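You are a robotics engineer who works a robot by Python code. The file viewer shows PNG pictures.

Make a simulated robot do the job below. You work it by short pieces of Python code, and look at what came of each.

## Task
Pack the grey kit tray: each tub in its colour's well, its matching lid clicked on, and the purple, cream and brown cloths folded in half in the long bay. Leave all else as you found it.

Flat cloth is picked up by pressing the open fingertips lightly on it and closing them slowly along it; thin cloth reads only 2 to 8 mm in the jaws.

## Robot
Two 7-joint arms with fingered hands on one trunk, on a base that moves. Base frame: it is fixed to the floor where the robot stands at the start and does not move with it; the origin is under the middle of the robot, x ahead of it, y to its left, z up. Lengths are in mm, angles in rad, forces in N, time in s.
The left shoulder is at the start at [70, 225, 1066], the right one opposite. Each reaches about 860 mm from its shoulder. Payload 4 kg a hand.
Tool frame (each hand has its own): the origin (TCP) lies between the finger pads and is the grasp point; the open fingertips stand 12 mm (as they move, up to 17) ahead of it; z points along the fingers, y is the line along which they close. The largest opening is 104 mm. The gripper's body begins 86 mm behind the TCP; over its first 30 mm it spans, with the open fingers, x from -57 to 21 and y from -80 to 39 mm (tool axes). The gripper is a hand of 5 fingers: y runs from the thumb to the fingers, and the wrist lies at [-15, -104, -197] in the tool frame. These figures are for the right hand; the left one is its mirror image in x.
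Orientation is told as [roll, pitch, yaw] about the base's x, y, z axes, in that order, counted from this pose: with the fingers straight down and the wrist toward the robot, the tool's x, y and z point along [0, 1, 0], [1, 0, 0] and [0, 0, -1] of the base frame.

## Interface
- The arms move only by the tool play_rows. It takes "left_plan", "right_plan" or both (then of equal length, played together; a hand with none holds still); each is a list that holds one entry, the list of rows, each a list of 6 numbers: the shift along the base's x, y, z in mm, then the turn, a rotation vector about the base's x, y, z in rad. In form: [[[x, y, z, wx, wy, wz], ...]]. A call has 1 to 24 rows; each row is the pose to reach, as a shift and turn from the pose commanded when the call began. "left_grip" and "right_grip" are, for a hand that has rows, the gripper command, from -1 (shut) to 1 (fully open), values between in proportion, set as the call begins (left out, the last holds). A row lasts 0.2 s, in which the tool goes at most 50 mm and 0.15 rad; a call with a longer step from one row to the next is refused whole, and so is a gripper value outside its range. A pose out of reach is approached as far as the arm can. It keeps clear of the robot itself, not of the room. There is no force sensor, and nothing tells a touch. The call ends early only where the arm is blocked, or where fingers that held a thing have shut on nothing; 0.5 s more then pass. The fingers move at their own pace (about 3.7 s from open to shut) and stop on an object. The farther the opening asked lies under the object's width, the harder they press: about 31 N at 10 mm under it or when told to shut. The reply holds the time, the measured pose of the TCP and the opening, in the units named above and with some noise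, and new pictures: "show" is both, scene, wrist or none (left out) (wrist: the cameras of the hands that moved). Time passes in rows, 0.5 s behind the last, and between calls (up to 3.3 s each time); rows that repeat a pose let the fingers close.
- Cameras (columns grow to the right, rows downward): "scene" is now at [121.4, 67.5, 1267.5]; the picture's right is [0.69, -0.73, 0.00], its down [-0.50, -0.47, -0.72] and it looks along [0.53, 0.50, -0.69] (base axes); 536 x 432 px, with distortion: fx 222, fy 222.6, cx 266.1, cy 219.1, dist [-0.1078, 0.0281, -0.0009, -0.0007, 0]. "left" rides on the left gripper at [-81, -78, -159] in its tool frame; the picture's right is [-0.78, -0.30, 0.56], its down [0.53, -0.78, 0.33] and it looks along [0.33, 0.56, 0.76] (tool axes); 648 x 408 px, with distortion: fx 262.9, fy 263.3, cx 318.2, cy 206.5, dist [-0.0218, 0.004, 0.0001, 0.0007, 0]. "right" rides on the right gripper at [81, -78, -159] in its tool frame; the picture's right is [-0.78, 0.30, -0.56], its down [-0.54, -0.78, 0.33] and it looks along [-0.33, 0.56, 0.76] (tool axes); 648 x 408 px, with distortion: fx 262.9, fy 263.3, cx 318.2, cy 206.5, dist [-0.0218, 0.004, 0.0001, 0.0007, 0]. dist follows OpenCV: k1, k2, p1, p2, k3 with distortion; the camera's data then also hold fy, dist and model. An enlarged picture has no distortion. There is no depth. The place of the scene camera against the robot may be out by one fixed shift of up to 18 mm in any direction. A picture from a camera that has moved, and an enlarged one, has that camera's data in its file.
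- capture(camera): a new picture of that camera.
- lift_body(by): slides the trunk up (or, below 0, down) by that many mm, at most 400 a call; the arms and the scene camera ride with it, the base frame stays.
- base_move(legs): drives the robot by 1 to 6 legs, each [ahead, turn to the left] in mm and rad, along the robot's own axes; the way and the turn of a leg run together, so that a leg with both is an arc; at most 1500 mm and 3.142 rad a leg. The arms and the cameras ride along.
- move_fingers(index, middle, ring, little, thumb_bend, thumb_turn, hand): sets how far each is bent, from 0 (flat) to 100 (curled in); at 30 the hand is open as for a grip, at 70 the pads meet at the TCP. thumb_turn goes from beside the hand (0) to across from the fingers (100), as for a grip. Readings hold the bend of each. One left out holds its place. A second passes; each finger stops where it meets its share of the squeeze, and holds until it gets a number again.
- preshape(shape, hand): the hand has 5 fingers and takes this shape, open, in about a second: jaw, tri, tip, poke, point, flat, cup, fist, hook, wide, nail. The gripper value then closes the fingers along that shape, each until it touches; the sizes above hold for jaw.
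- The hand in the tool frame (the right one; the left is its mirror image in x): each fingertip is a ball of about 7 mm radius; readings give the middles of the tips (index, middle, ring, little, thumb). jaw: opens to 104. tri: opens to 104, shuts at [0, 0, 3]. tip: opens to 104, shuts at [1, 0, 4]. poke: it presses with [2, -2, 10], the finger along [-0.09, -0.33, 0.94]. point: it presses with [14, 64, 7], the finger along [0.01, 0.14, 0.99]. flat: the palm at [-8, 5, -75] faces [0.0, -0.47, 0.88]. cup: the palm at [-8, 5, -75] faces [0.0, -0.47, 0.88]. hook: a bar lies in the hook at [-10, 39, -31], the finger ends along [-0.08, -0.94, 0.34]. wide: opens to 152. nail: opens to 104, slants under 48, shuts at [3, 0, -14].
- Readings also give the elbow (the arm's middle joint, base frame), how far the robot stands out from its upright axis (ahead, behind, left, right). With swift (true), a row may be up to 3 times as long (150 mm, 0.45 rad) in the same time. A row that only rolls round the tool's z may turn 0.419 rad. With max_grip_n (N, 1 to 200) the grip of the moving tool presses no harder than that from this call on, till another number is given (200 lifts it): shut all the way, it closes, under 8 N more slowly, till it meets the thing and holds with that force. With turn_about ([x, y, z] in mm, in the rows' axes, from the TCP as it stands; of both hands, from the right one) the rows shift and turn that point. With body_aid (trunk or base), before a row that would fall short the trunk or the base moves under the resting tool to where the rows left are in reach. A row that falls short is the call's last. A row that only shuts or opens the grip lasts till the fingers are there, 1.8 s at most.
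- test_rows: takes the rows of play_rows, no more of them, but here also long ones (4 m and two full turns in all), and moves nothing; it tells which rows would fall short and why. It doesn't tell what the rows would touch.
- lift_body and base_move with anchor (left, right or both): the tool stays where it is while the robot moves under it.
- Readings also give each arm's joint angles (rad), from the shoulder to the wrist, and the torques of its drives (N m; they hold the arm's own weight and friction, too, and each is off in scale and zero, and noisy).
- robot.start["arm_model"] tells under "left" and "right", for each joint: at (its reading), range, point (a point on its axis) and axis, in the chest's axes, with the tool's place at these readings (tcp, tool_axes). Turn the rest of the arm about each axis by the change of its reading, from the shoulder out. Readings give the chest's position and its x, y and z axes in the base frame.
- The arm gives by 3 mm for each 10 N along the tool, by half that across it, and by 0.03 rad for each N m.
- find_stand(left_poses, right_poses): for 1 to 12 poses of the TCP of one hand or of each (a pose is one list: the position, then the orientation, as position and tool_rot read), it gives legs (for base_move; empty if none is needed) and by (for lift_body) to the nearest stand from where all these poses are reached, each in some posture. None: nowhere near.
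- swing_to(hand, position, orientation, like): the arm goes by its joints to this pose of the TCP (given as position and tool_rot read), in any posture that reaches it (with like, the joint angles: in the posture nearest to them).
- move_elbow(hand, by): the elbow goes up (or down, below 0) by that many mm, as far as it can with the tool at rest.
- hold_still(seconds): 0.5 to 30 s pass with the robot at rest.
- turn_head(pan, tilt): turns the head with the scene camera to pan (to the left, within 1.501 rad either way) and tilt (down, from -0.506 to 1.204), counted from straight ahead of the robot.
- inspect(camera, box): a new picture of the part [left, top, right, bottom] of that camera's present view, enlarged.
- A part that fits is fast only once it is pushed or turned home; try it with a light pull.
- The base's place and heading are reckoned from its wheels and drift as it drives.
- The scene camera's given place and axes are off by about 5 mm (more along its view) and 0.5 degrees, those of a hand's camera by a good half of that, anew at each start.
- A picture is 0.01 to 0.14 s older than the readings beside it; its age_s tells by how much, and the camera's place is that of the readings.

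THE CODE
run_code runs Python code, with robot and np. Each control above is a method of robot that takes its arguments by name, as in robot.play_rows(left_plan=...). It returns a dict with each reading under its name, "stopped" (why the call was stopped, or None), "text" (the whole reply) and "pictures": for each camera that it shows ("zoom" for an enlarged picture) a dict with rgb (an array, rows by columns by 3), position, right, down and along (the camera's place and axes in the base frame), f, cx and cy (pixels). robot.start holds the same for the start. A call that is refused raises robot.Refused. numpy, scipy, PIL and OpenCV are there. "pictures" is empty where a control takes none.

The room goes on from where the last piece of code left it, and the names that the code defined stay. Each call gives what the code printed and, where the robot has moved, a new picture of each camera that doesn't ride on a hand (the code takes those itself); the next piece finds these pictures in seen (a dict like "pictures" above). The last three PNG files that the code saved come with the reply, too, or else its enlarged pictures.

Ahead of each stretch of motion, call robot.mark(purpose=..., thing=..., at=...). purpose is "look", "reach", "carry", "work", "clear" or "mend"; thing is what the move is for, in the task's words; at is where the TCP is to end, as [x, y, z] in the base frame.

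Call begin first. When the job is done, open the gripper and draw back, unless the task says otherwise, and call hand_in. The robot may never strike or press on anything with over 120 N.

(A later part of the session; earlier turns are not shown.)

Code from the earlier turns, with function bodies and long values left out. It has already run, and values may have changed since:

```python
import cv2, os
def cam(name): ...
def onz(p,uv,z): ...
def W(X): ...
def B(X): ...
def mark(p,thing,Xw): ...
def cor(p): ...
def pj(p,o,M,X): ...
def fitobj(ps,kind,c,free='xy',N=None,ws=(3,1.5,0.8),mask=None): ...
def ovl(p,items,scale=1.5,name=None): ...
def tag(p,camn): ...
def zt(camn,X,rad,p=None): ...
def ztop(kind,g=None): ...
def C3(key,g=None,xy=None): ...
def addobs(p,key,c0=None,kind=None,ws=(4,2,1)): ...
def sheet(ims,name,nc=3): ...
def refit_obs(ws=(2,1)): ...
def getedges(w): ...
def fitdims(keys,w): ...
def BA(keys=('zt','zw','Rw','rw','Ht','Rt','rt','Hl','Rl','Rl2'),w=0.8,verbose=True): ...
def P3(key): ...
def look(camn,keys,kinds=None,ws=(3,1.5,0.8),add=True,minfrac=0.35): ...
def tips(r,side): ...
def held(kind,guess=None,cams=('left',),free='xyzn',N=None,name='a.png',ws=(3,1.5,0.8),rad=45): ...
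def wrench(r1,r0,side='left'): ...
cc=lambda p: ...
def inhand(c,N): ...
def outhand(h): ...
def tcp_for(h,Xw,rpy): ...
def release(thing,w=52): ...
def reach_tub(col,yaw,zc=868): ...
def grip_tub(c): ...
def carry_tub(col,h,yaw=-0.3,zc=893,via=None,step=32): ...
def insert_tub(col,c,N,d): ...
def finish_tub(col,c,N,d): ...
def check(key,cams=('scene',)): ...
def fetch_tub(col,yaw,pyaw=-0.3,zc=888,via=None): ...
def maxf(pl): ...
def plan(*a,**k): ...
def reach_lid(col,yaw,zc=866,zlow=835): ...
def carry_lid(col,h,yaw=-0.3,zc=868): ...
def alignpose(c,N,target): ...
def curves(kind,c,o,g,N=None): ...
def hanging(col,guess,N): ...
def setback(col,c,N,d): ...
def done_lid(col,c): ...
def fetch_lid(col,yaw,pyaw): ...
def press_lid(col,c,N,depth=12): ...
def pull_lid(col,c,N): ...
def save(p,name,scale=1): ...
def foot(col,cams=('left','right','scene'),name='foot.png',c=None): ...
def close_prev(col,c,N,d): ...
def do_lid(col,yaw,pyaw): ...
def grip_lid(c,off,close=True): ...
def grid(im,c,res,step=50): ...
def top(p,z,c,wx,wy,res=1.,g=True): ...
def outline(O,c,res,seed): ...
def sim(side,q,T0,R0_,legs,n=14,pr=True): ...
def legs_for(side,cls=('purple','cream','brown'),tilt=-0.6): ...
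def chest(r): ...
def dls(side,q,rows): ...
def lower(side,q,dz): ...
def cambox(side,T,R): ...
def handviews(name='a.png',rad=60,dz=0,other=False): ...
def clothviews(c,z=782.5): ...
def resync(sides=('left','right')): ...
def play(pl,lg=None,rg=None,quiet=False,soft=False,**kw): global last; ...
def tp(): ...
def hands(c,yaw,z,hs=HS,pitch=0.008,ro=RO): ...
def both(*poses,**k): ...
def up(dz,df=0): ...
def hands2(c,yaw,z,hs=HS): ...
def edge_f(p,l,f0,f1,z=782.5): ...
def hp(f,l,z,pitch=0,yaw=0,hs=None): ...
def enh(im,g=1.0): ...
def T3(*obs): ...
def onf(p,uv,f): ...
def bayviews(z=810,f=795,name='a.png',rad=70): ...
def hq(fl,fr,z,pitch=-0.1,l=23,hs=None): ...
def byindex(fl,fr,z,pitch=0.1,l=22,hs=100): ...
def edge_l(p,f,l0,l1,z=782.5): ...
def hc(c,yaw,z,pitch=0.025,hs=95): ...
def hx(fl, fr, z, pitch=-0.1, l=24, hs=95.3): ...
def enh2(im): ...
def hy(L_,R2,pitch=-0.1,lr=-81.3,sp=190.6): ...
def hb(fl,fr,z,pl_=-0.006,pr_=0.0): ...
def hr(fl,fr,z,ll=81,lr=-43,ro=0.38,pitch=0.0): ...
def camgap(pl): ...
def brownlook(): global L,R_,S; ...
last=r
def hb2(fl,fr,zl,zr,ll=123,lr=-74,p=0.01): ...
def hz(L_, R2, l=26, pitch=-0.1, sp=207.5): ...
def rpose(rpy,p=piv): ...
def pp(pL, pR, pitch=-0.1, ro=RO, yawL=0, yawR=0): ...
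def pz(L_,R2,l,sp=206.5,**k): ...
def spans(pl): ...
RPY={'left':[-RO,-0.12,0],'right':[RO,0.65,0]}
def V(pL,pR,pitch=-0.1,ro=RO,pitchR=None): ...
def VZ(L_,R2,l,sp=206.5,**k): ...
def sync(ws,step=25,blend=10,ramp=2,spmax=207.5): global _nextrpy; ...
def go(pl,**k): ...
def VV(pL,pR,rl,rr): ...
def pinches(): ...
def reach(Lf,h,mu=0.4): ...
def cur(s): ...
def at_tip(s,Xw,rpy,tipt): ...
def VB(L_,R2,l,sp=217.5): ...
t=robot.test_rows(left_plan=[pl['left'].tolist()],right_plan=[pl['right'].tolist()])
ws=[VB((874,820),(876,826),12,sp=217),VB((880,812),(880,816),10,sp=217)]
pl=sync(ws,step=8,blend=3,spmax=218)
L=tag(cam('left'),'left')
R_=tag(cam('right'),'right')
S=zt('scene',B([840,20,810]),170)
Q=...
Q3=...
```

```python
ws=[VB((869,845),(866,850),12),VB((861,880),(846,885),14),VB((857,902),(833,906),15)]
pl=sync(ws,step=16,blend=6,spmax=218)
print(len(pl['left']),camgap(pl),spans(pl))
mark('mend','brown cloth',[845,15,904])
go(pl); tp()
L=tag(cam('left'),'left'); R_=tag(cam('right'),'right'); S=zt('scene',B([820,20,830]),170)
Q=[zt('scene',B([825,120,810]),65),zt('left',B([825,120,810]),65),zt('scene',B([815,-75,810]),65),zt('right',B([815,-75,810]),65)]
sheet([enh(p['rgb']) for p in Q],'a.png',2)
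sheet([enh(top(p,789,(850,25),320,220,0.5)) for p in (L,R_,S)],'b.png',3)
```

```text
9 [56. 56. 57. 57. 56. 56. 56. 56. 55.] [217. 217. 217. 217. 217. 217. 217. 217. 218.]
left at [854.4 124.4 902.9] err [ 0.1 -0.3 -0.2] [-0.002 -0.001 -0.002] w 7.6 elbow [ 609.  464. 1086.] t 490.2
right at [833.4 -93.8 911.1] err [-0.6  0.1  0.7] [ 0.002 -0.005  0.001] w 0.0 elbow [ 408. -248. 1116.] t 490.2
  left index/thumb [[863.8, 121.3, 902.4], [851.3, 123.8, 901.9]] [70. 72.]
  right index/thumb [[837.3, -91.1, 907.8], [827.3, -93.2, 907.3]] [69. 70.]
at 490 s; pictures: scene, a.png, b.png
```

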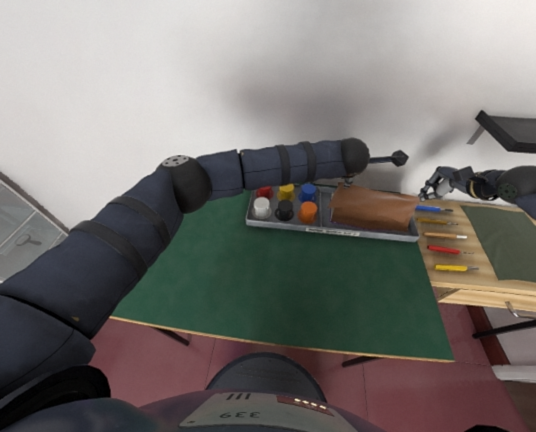

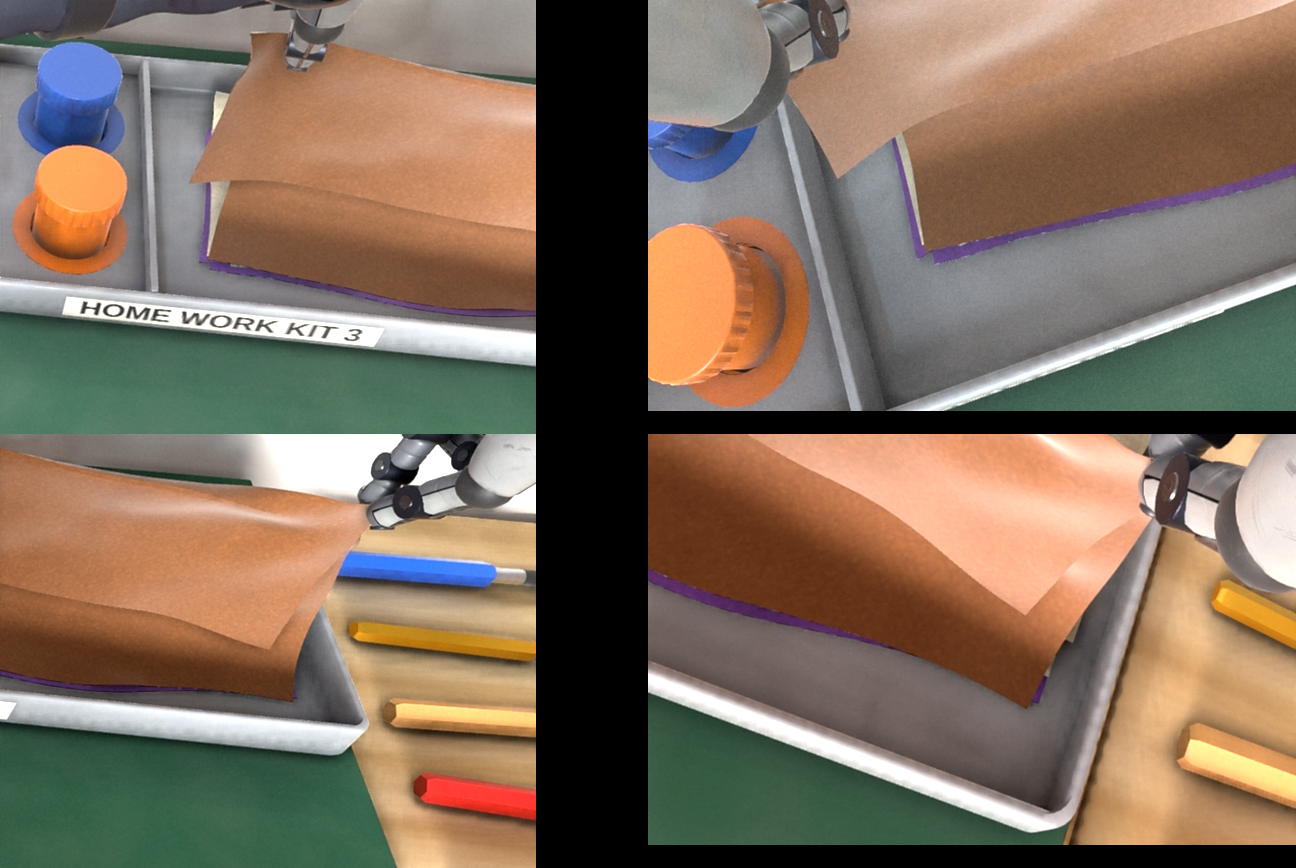

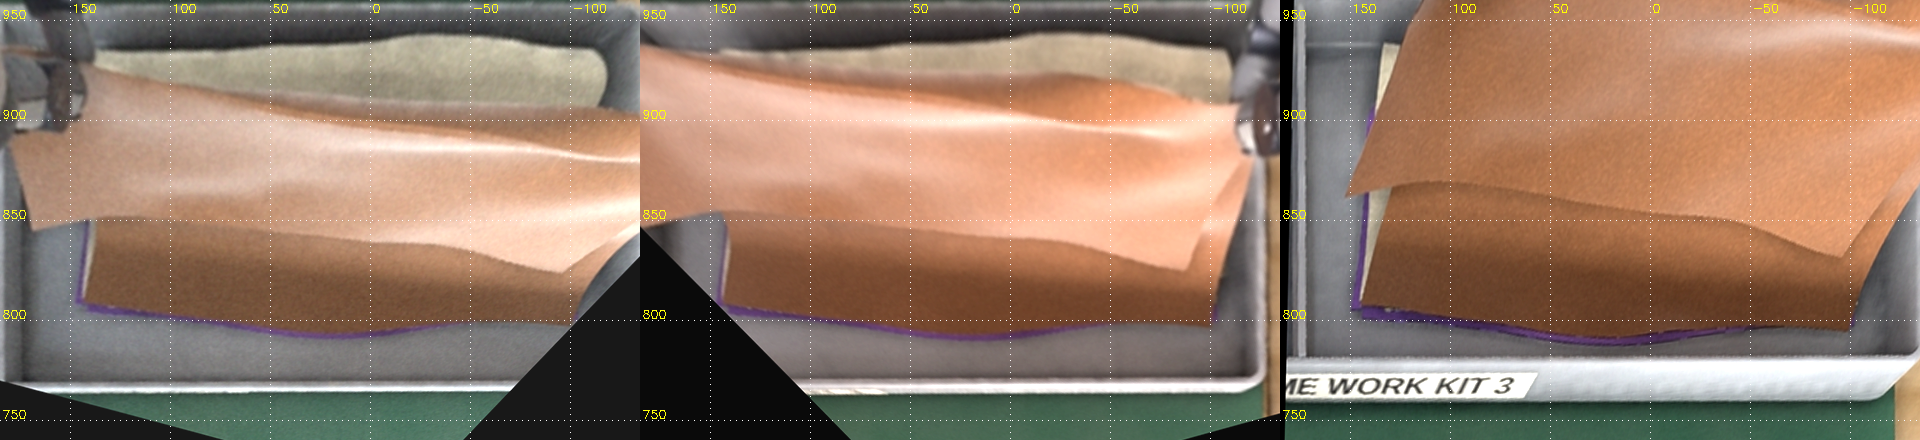

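```python
ws=[VB((846,891),(821,903),15),VB((817,883),(803,902.5),14)]
pl=sync(ws,step=11,blend=5,spmax=218)
print(len(pl['left']),camgap(pl),spans(pl))
mark('work','brown cloth',[810,14,893])
go(pl); tp()
L=tag(cam('left'),'left'); R_=tag(cam('right'),'right'); S=zt('scene',B([820,20,830]),170)
Q=[zt('scene',B([815,120,810]),60),zt('left',B([815,120,810]),60),zt('scene',B([805,-75,810]),60),zt('right',B([805,-75,810]),60)]
sheet([enh(p['rgb']) for p in Q],'a.png',2)
sheet([enh(top(p,789,(850,25),320,220,0.5)) for p in (L,R_,S)],'b.png',3)
```

```text
7 [55. 55. 55. 55. 55. 55. 55.] [217. 217. 217. 217. 217. 217. 218.]
left at [814.4 123.6 884. ] err [ 0.1 -0.1 -0.1] [-0.002 -0.003  0.   ] w 7.6 elbow [ 608.  478. 1074.] t 492.2
right at [803.9 -95.2 906.9] err [-0.1 -0.3 -0. ] [ 0.004 -0.005  0.001] w 0.0 elbow [ 383. -258. 1121.] t 492.2
  left index/thumb [[823.8, 120.6, 883.5], [811.3, 123.1, 883.0]] [70. 72.]
  right index/thumb [[807.8, -92.5, 903.6], [797.8, -94.7, 903.1]] [69. 70.]
at 493 s; pictures: scene, a.png, b.png
```

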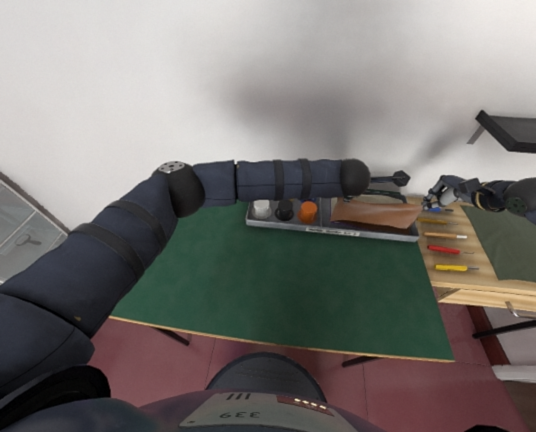

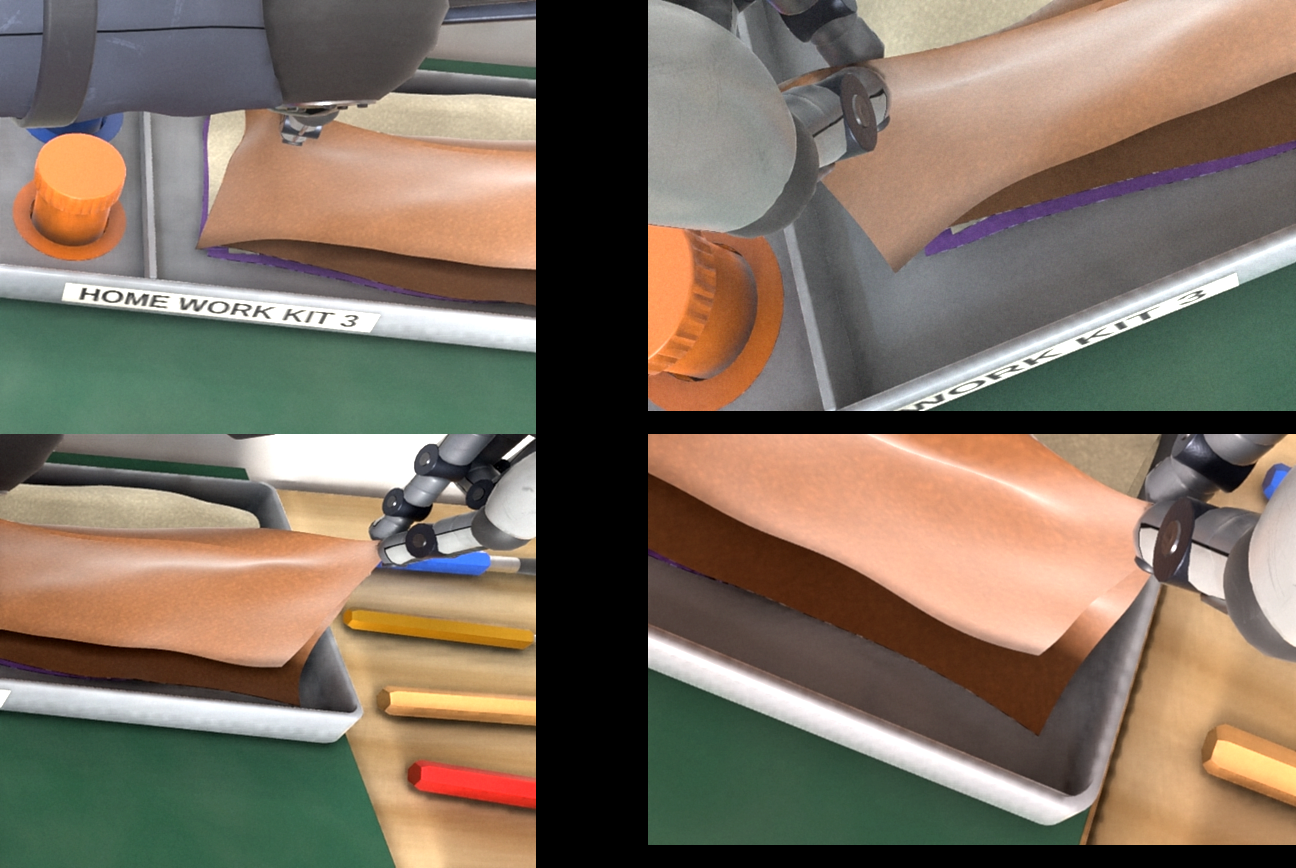

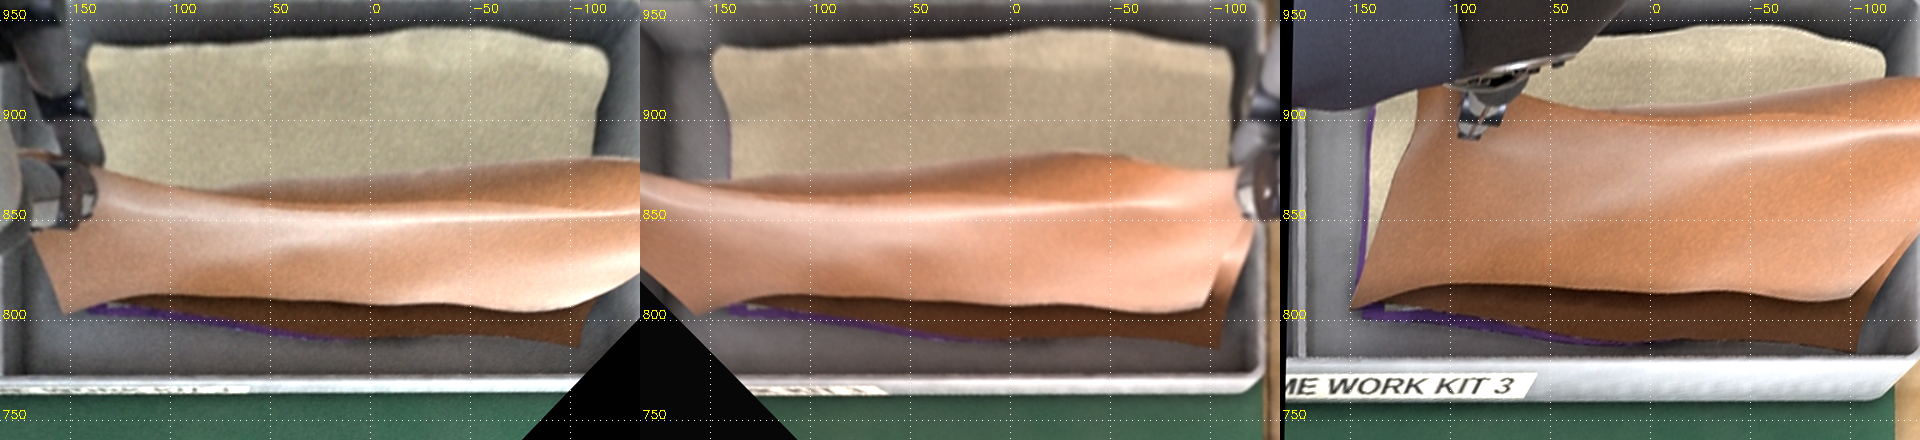

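```python
ws=[VB((817,881),(793,897),14),VB((821,876),(800,889),13.5),VB((830,868),(819,879),13),VB((842,858),(834,868),12.5),VB((854,849),(847,857),12),VB((865,839),(859,846),11.5),VB((874,829),(869,835),11),
    VB((880,821),(876,826),10.5,sp=217),VB((884,813),(880,817),10,sp=217)]
pl=sync(ws,step=13,blend=4,spmax=218)
print(len(pl['left']),camgap(pl),spans(pl))
mark('work','brown cloth',[882,10,815])
go(pl); tp()
L=tag(cam('left'),'left'); R_=tag(cam('right'),'right'); S=zt('scene',B([840,20,810]),170)
Q=[zt('scene',B([840,120,800]),65),zt('left',B([840,120,800]),65),zt('scene',B([835,-75,800]),65),zt('right',B([835,-75,800]),65)]
sheet([enh(p['rgb']) for p in Q],'a.png',2)
sheet([enh(top(p,789,(850,25),320,220,0.5)) for p in (L,R_,S)],'b.png',3)
```

```text
12 [55. 55. 56. 56. 56. 56. 57. 57. 57. 56. 56. 56.] [217. 217. 217. 217. 217. 217. 217. 217. 217. 217. 217. 217.]
left at [881.9 120.7 813.7] err [ 0.6  0.6 -0.4] [-0.001 -0.001 -0.002] w 7.6 elbow [ 592.  432. 1046.] t 495.7
right at [880.7 -99.8 821.4] err [-0.3 -0.5 -0. ] [ 0.004 -0.003  0.001] w 0.0 elbow [ 456. -219. 1080.] t 495.7
  left index/thumb [[891.2, 117.7, 813.2], [878.7, 120.2, 812.7]] [70. 72.]
  right index/thumb [[884.6, -97.1, 818.1], [874.6, -99.2, 817.6]] [69. 70.]
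at 496 s; pictures: scene, a.png, b.png
```

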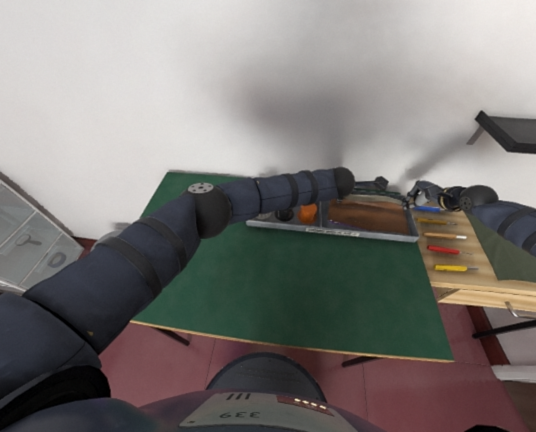

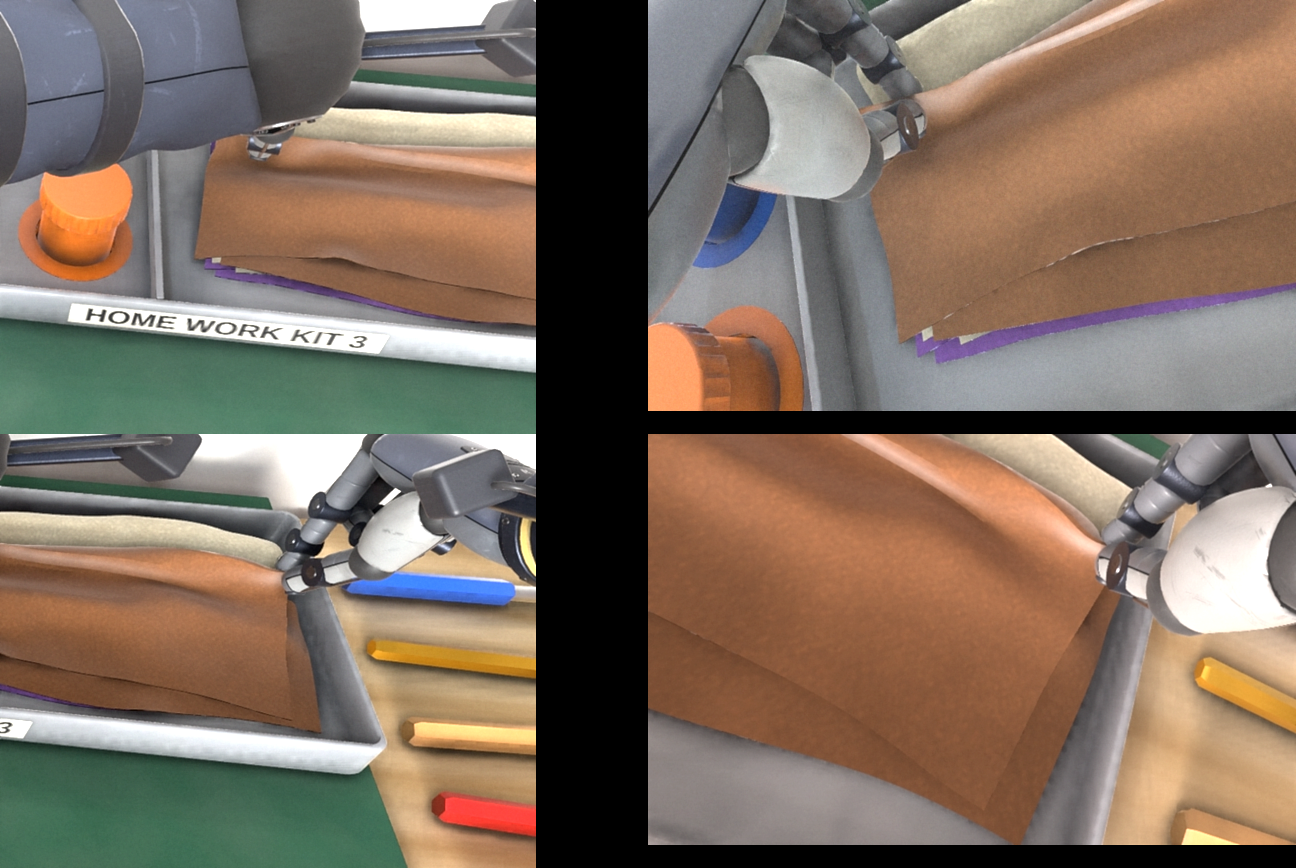

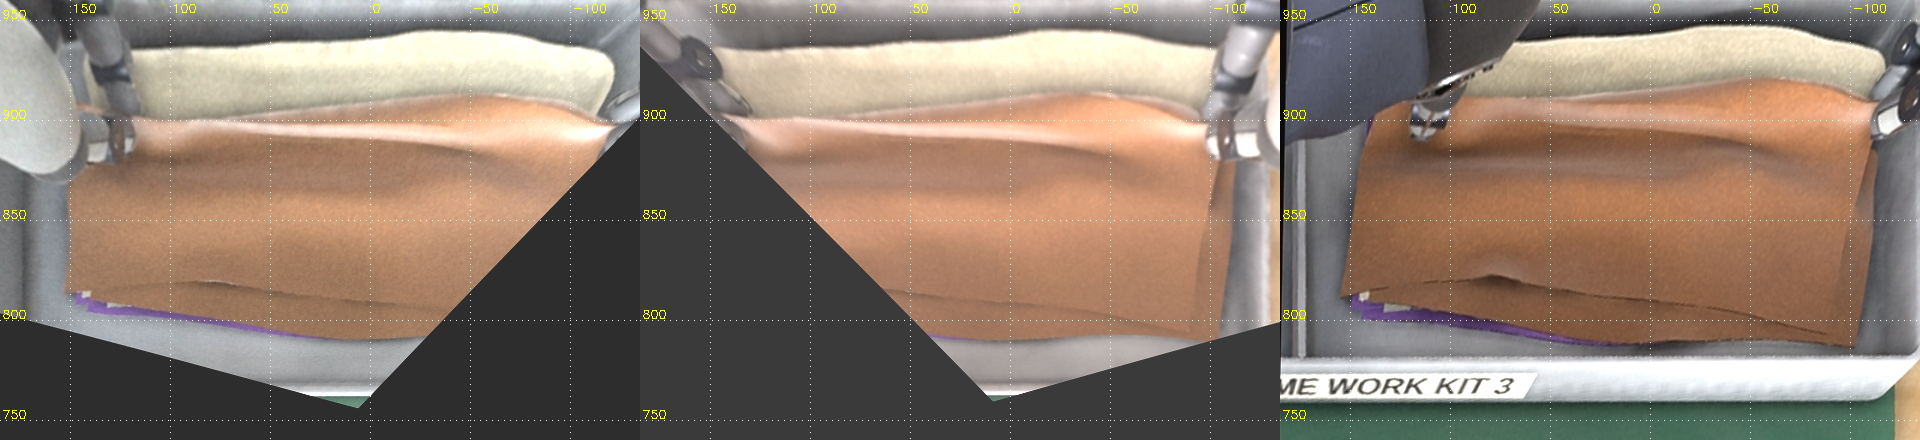

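```python
p0=cur('left')
pl=sync([VV(p0+[-2,6,42],cur('right'),RPY['left'],RPY['right'])],step=16,blend=3,spmax=300)
rows=np.vstack([np.zeros((3,6)),pl['left']])
mark('clear','brown cloth',p0+[-2,6,42])
go({'left':rows},lg=44); tp()
L=tag(cam('left'),'left'); R_=tag(cam('right'),'right'); S=zt('scene',B([850,20,810]),170)
Q=[zt('scene',B([865,130,800]),45),zt('left',B([865,120,800]),60),zt('scene',B([850,-75,800]),65),zt('right',B([870,90,800]),60)]
sheet([enh(p['rgb']) for p in Q],'a.png',2)
sheet([enh(top(p,795,(850,25),320,220,0.5)) for p in (L,R_,S)],'b.png',3)
```

```text
left at [879.3 126.2 856.2] err [0.  0.1 0.1] [-0.002 -0.001  0.   ] w 43.6 elbow [ 602.  449. 1067.] t 498.6
  left index/thumb [[909.1, 124.7, 855.7], [849.9, 125.5, 849.7]] [52. 53.]
  right index/thumb [[884.6, -97.2, 818.3], [874.5, -99.4, 817.8]] [69. 70.]
at 499 s; pictures: scene, a.png, b.png
```

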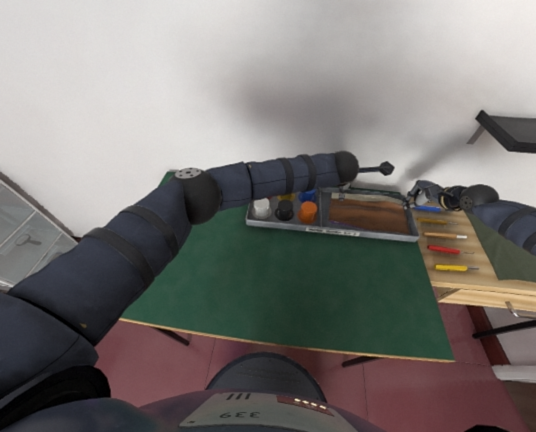

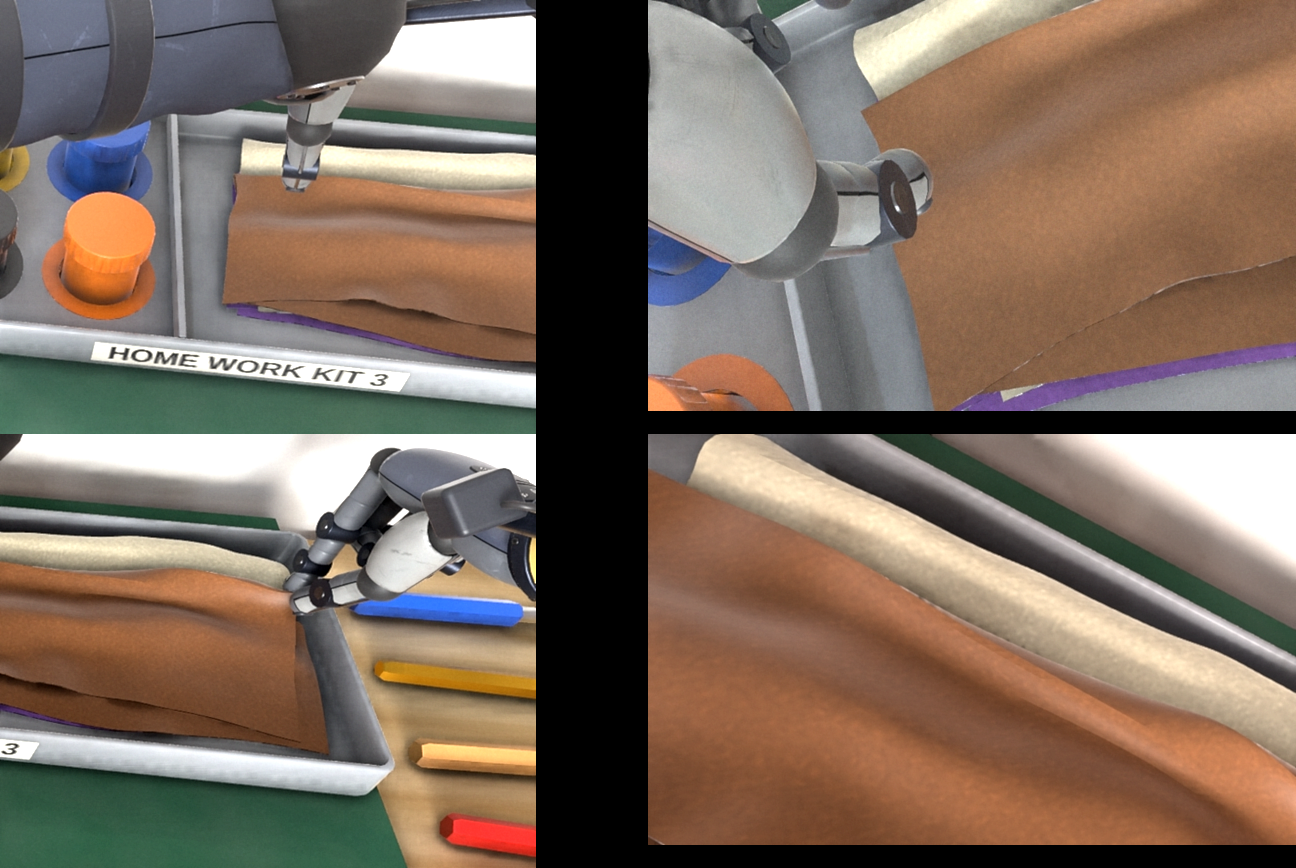

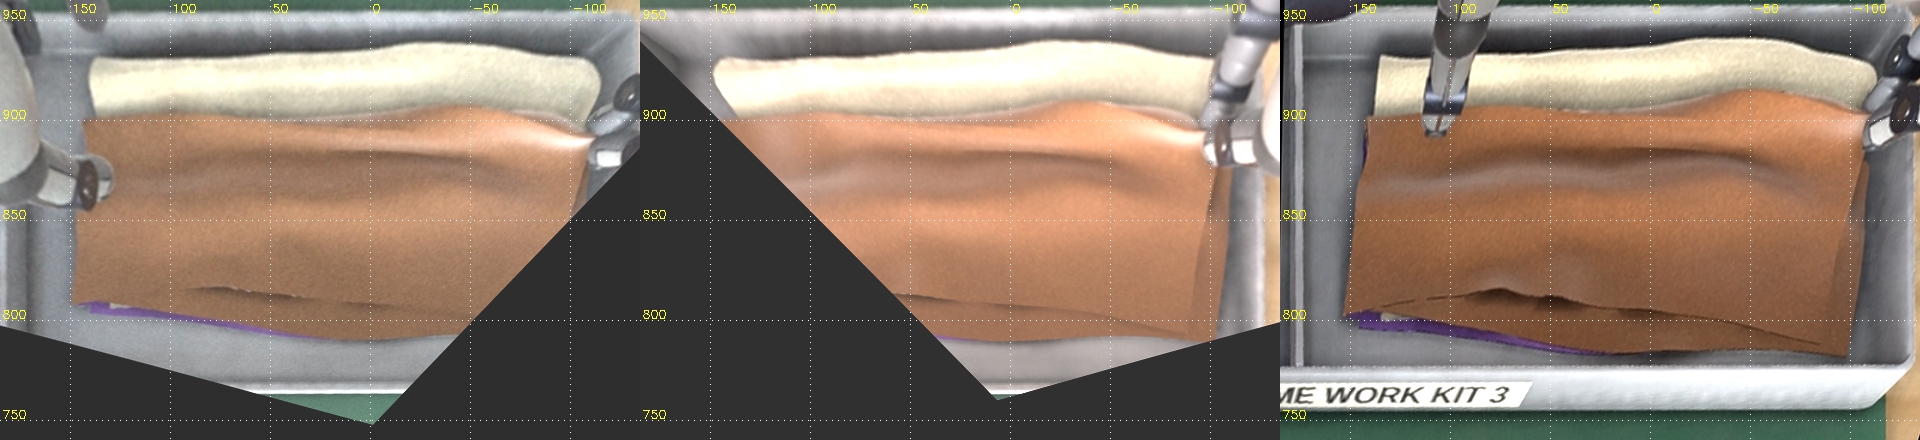

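```python
print('fold corner',T3((Q[0],(236,173)),(Q[1],(862-648,112))))
Q3=[zt('scene',B([880,140,800]),20),zt('left',B([890,135,802]),35),zt('right',B([890,120,802]),35)]
sheet([cv2.resize(enh(p['rgb']),None,fx=1.0,fy=1.0) for p in Q3],'c.png',3)
for p in Q3: print(W(p['position']).round(),p['f'])
# far silhouette of the roll seen from the three cameras
for nm,p,uvs in (('left',Q[1],[(880-648,102),(930-648,72),(990-648,42)]),('right',Q[3],[(660-648,475-434),(720-648,500-434),(800-648,535-434)]),('scene',Q[0],[(250,173),(340,178),(400,185)])):
    for uv in uvs: print(nm,[W(onz(cor(p),uv,z)).round(1).tolist() for z in (800,808)])
```

```text
fold corner (array([896.6, 142.2, 800.7]), [0.1, 0.1])
[ 359.  295. 1338.] 1283.4
[ 784.   78. 1020.] 1426.2
[777. -52. 980.] 1086.1
left [[897.4, 135.2, 800.0], [893.3, 133.2, 808.0]]
left [[899.7, 115.4, 800.0], [895.5, 114.1, 808.0]]
left [[900.3, 92.9, 800.0], [896.1, 92.4, 808.0]]
right [[896.7, 136.6, 800.0], [891.4, 127.9, 808.0]]
right [[898.1, 121.8, 800.0], [892.7, 113.8, 808.0]]
right [[899.4, 100.7, 800.0], [894.0, 93.7, 808.0]]
scene [[898.4, 133.9, 800.0], [890.4, 136.4, 808.0]]
scene [[901.2, 82.3, 800.0], [893.1, 85.5, 808.0]]
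scene [[900.0, 48.4, 800.0], [892.0, 52.1, 808.0]]
at 499 s; pictures: c.png
```

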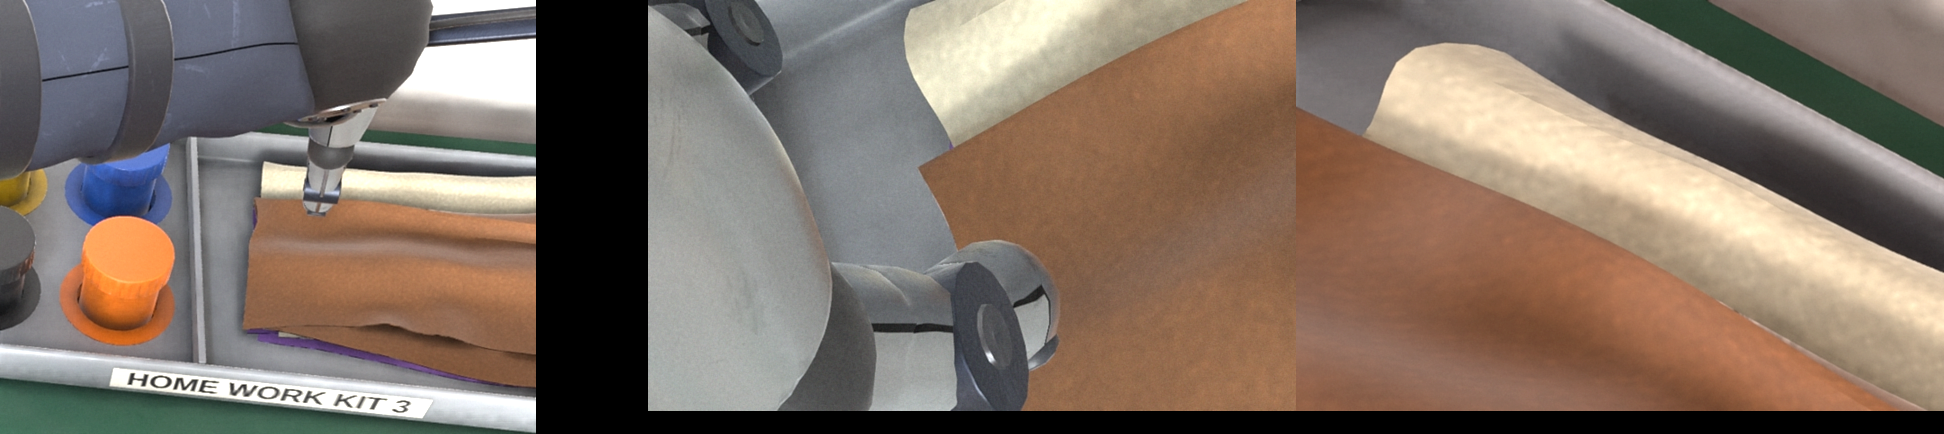

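```python
from scipy.ndimage import gaussian_filter, uniform_filter
def avgz(camn,X,rad,n=4):
    ps=[zt(camn,X,rad) for _ in range(n)]; p=dict(ps[0]); p['rgb']=np.mean([q['rgb'].astype(np.float32) for q in ps],0); return p
def samp(p,Xb):
    d=Xb-np.array(p['position']); x=d@np.array(p['right']); y=d@np.array(p['down']); z=d@np.array(p['along'])
    u=(p['f']*x/z+p['cx']).astype(np.float32); v=(p['f']*y/z+p['cy']).astype(np.float32)
    g=np.log(np.asarray(p['rgb'],np.float32).sum(2)+10); g=g-gaussian_filter(g,6)
    return cv2.remap(gaussian_filter(g,0.8),u,v,cv2.INTER_LINEAR,borderValue=0)
def sweep(pa,pb,f0,f1,l0,l1,zs,res=0.4,win=(11,45)):
    ff,ll=np.meshgrid(np.arange(f0,f1,res),np.arange(l0,l1,res),indexing='ij')
    ex=B([1,0,0])-B([0,0,0]); ey=B([0,1,0])-B([0,0,0]); out=[]
    for z in zs:
        Xb=B([0,0,z])+ff[...,None]*ex+ll[...,None]*ey
        a=samp(pa,Xb); b=samp(pb,Xb); U=lambda m:uniform_filter(m,win)
        out.append((U(a*b)-U(a)*U(b))/np.sqrt(np.maximum(U(a*a)-U(a)**2,1e-9)*np.maximum(U(b*b)-U(b)**2,1e-9)))
    return np.array(out),ff[:,0],ll[0]
X=B([880,100,803])
pa=cor(avgz('left',X,55)); pb=cor(avgz('right',X,55))
zs=np.arange(782,826,0.5)
C,fs,ls=sweep(pa,pb,815,940,60,125,zs)
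ims=[]
for lc in (110,92,72):
    j=np.argmin(abs(ls-lc)); c=C[:,:,j]
    im=np.clip(c*1.3,0,1)[::-1]*255; im=cv2.resize(im.astype(np.uint8),(1250,440),interpolation=cv2.INTER_LINEAR); im=np.dstack([im]*3)
    for f_ in range(820,940,20): cv2.putText(im,str(f_),(int((f_-815)*10),14),0,0.5,(255,255,0)); cv2.line(im,(int((f_-815)*10),0),(int((f_-815)*10),440),(90,90,0))
    for z_ in (790,800,810,820): cv2.putText(im,str(z_),(2,int((826-z_)*10)),0,0.5,(255,255,0)); cv2.line(im,(0,int((826-z_)*10)),(1250,int((826-z_)*10)),(90,90,0))
    ims.append(im)
sheet(ims,'a.png',1)
```

```text
at 499 s; pictures: a.png
```

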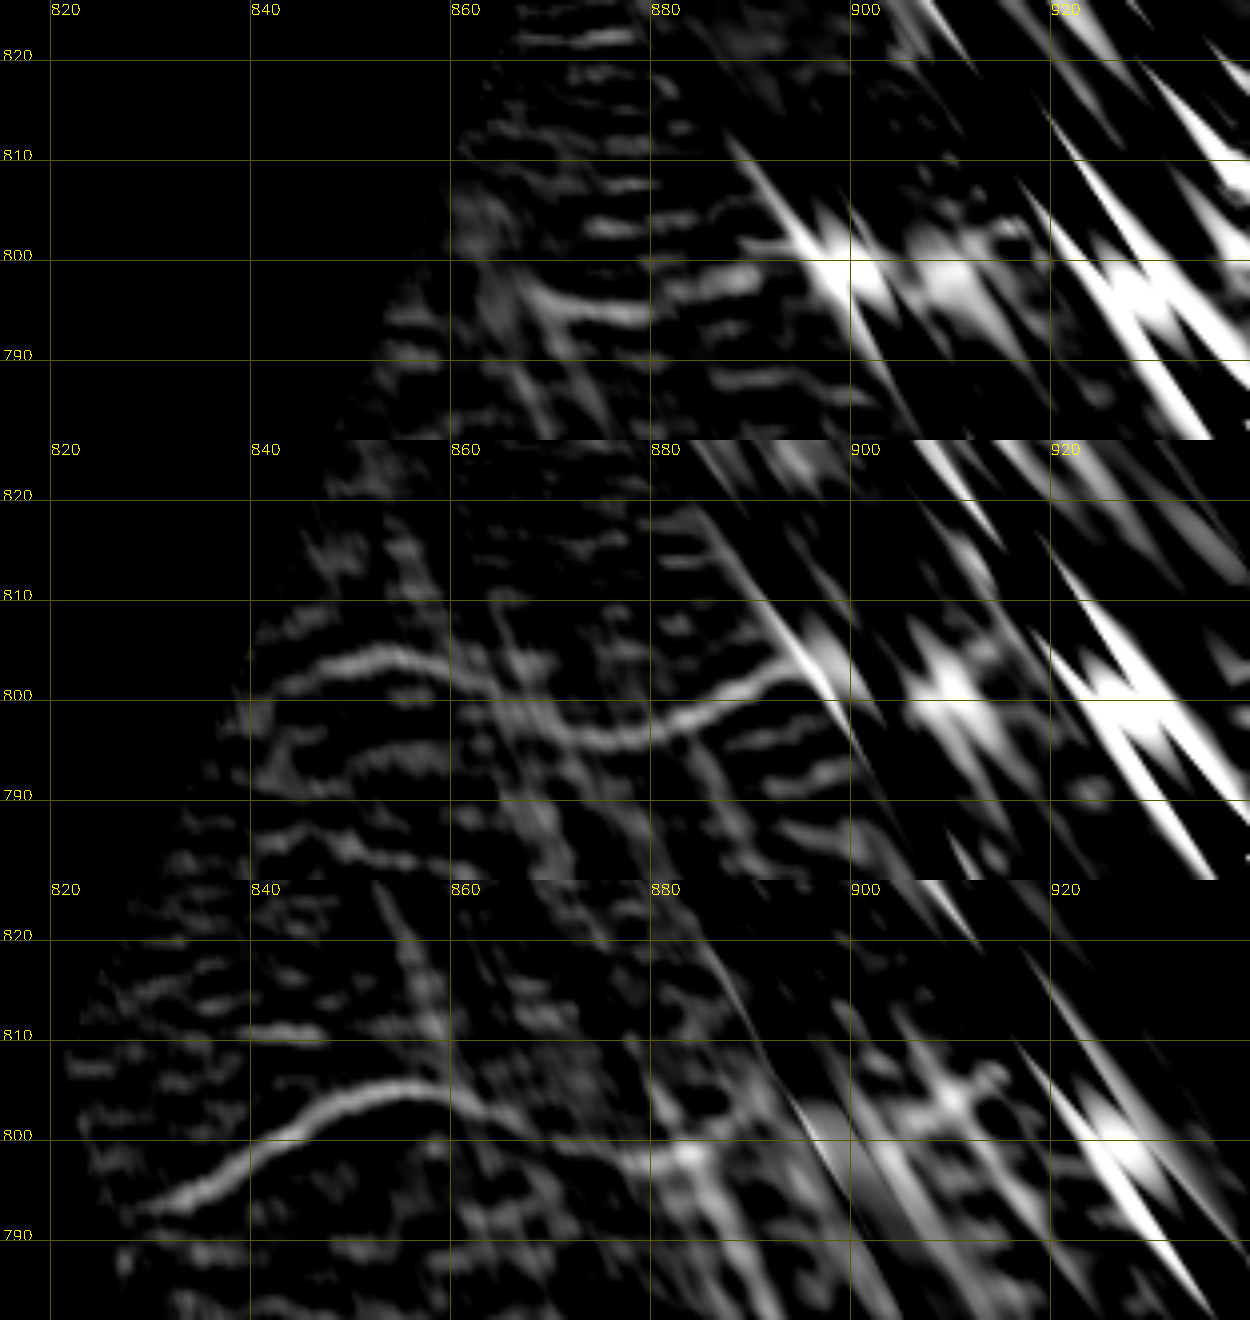

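```python
rl=[-0.2,0.08,0]
TI=[0,17.3,4]
pA=at_tip('left',[909,111,824],rl,TI); pB=at_tip('left',[908.5,111,802],rl,TI)
pl=sync([VV(pA,cur('right'),rl,RPY['right']),VV(pB,cur('right'),rl,RPY['right'])],step=11,blend=4,spmax=300)
print(pA,pB,len(pl['left']),camgap(pl),maxf(pl))
t=robot.test_rows(left_plan=[pl['left'].tolist()]); print(t['text'][:60])
if t['text'].startswith('every row') and maxf(pl)<990:
    mark('reach','brown cloth',pB)
    go({'left':pl['left']},lg=20); tp()
    X=B([895,111,802])
    Q3=[zt('left',X,32),zt('right',X,32),zt('scene',X,40)]
    sheet([enh(p['rgb']) for p in Q3],'c.png',3)
```

```text
[894.549 110.134 827.689] [894.049 110.134 805.689] 9 [61. 59. 56. 53. 50. 48. 48. 48. 48.] 959.1304947174519
left hand would fall short: row 7, 8, 9 (row 7: the arm woul
at 499 s; pictures: scene
```

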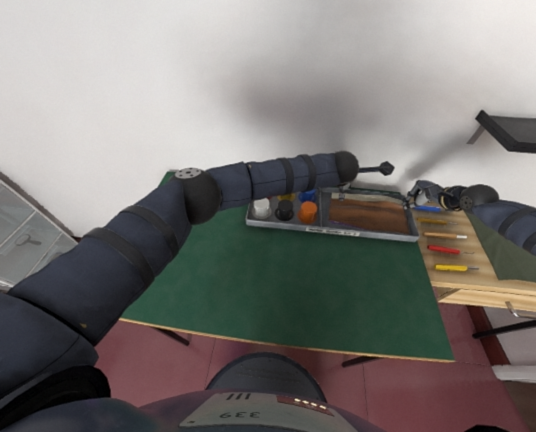

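```python
print(t['text'][:700])
print(last['left_joint angles'],last['chest position'] if 'chest position' in last else '')
for rl_ in ([-0.2,0.0,0],[-0.3,0.08,0],[-0.35,0.08,0],[-0.3,0.08,-0.15],[-0.3,0.0,0],[-0.2,-0.1,0]):
    pA=at_tip('left',[909,111,824],rl_,TI); pB=at_tip('left',[908.5,111,802],rl_,TI)
    pl=sync([VV(pA,cur('right'),rl_,RPY['right']),VV(pB,cur('right'),rl_,RPY['right'])],step=11,blend=4,spmax=300)
    t=robot.test_rows(left_plan=[pl['left'].tolist()]); print(rl_,t['text'][:130].replace('\n',' | '))
```

```text
left hand would fall short: row 7, 8, 9 (row 7: the arm would meet the robot's body; short by 5.0 mm and 0.0 rad; the last pose is in reach with the trunk moved by -50.0 mm; with body_aid the robot looks for a place from which the rows are in reach)
left fingertips at the last pose, as now bent (base frame): [[815.0, 442.0, 801.0], [781.0, 449.0, 852.0], [772.0, 464.0, 857.0], [766.0, 476.0, 861.0], [760.0, 420.0, 807.0]]
[1.311, -0.131, -1.539, 0.986, 0.648, -1.042, 1.389] [101.1, 344.2, 1150.2]
[-0.2, 0.0, 0] every row is in reach | left fingertips at the last pose, as now bent (base frame): [[815.0, 442.0, 802.0], [777.0, 447.0, 850.0], [
[-0.3, 0.08, 0] every row is in reach | left fingertips at the last pose, as now bent (base frame): [[815.0, 442.0, 801.0], [779.0, 453.0, 850.0], [
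[-0.35, 0.08, 0] every row is in reach | left fingertips at the last pose, as now bent (base frame): [[815.0, 442.0, 801.0], [778.0, 455.0, 848.0], [
[-0.3, 0.08, -0.15] every row is in reach | left fingertips at the last pose, as now bent (base frame): [[815.0, 440.0, 801.0], [781.0, 457.0, 850.0], [
[-0.3, 0.0, 0] every row is in reach | left fingertips at the last pose, as now bent (base frame): [[815.0, 442.0, 802.0], [775.0, 452.0, 848.0], [
[-0.2, -0.1, 0] every row is in reach | left fingertips at the last pose, as now bent (base frame): [[815.0, 442.0, 803.0], [773.0, 446.0, 848.0], [
at 499 s; pictures: scene
```

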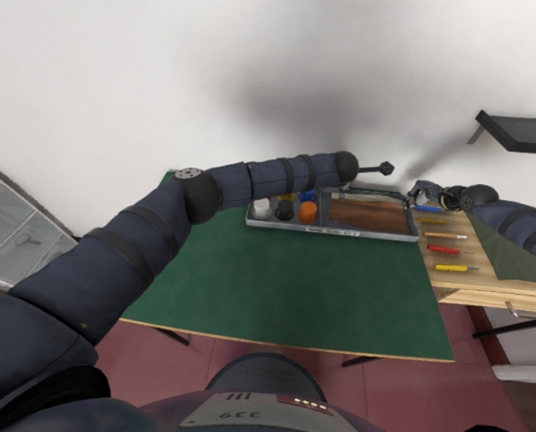

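```python
rl=[-0.28,0.06,0]
pA=at_tip('left',[909,111,824],rl,TI); pB=at_tip('left',[908.5,111,802],rl,TI)
pl=sync([VV(pA,cur('right'),rl,RPY['right']),VV(pB,cur('right'),rl,RPY['right'])],step=11,blend=4,spmax=300)
t=robot.test_rows(left_plan=[pl['left'].tolist()]); print(t['text'][:60],maxf(pl))
if t['text'].startswith('every row') and maxf(pl)<990:
    mark('reach','brown cloth',pB)
    go({'left':pl['left']},lg=20); tp()
    X=B([895,111,802])
    Q3=[zt('left',X,32),zt('right',X,32),zt('scene',X,40)]
    sheet([enh(p['rgb']) for p in Q3],'c.png',3)
```

```text
every row is in reach
left fingertips at the last pose, as n 958.4404665125383
left at [891.4 112.2 806.6] err [-0.1  0.1 -0.3] [-0.003 -0.001 -0.001] w 17.8 elbow [ 584.  401. 1050.] t 500.8
  left index/thumb [[907.3, 110.4, 802.0], [873.0, 111.4, 804.1]] [62. 64.]
  right index/thumb [[884.5, -97.1, 818.3], [874.5, -99.3, 817.8]] [69. 70.]
at 501 s; pictures: scene, c.png
```

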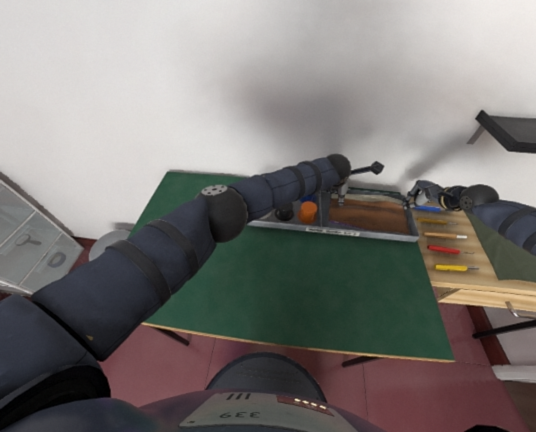

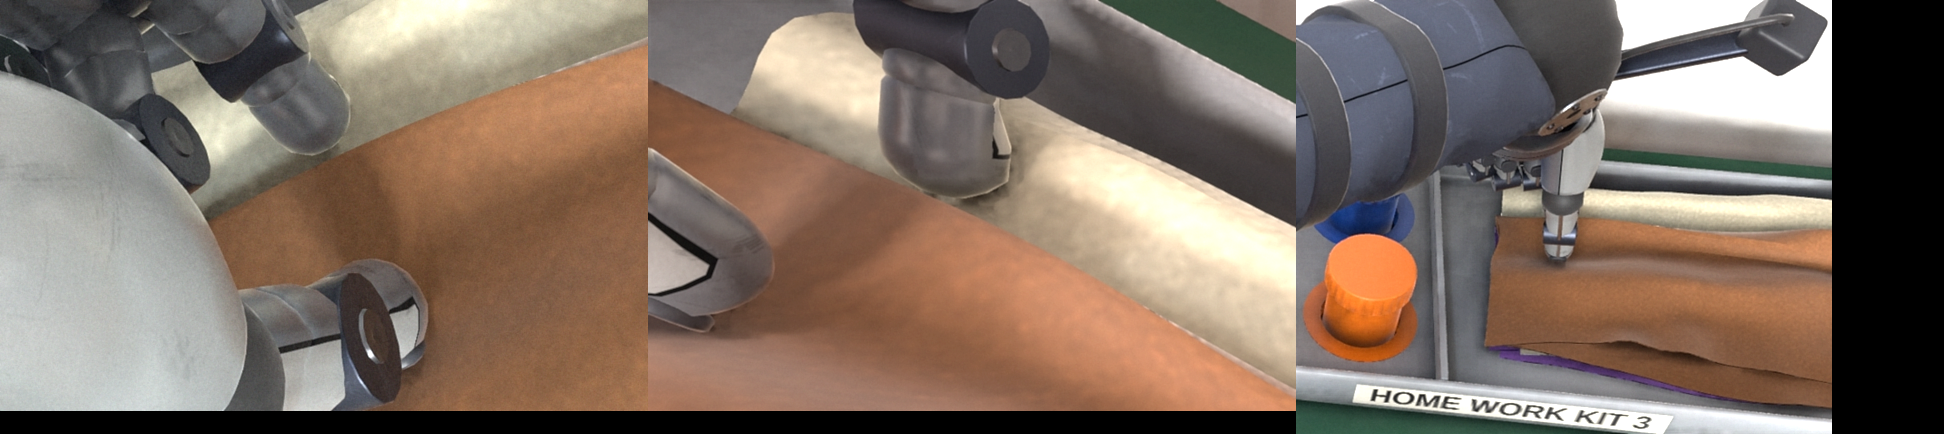

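```python
def prof_img(pa,pb,lcs,f0=840,f1=930,z0=784,z1=824,name='a.png',win=(9,35)):
    zs=np.arange(z0,z1,0.5); C,fs,ls=sweep(pa,pb,f0,f1,min(lcs)-12,max(lcs)+12,zs,win=win); ims=[]
    Wd,Hh=int((f1-f0)*10),int((z1-z0)*10)
    for lc in lcs:
        c=C[:,:,np.argmin(abs(ls-lc))]
        im=cv2.resize((np.clip(c*1.3,0,1)[::-1]*255).astype(np.uint8),(Wd,Hh),interpolation=cv2.INTER_LINEAR); im=np.dstack([im]*3)
        for f_ in range((f0//10+1)*10,f1,10): cv2.putText(im,str(f_),(int((f_-f0)*10),14),0,0.45,(255,255,0)); cv2.line(im,(int((f_-f0)*10),0),(int((f_-f0)*10),Hh),(70,70,0))
        for z_ in range((z0//10+1)*10,z1,10): cv2.putText(im,str(z_),(2,int((z1-z_)*10)),0,0.45,(255,255,0)); cv2.line(im,(0,int((z1-z_)*10)),(Wd,int((z1-z_)*10)),(70,70,0))
        cv2.putText(im,'l=%d'%lc,(40,40),0,0.7,(0,255,255)); ims.append(im)
    sheet(ims,name,2 if len(lcs)>2 else 1)
X=B([890,105,800])
pa=cor(avgz('left',X,36,6)); pb=cor(avgz('right',X,36,6))
prof_img(pa,pb,[125,110,98,85],f0=860,f1=925)
```

```text
at 501 s; pictures: a.png
```

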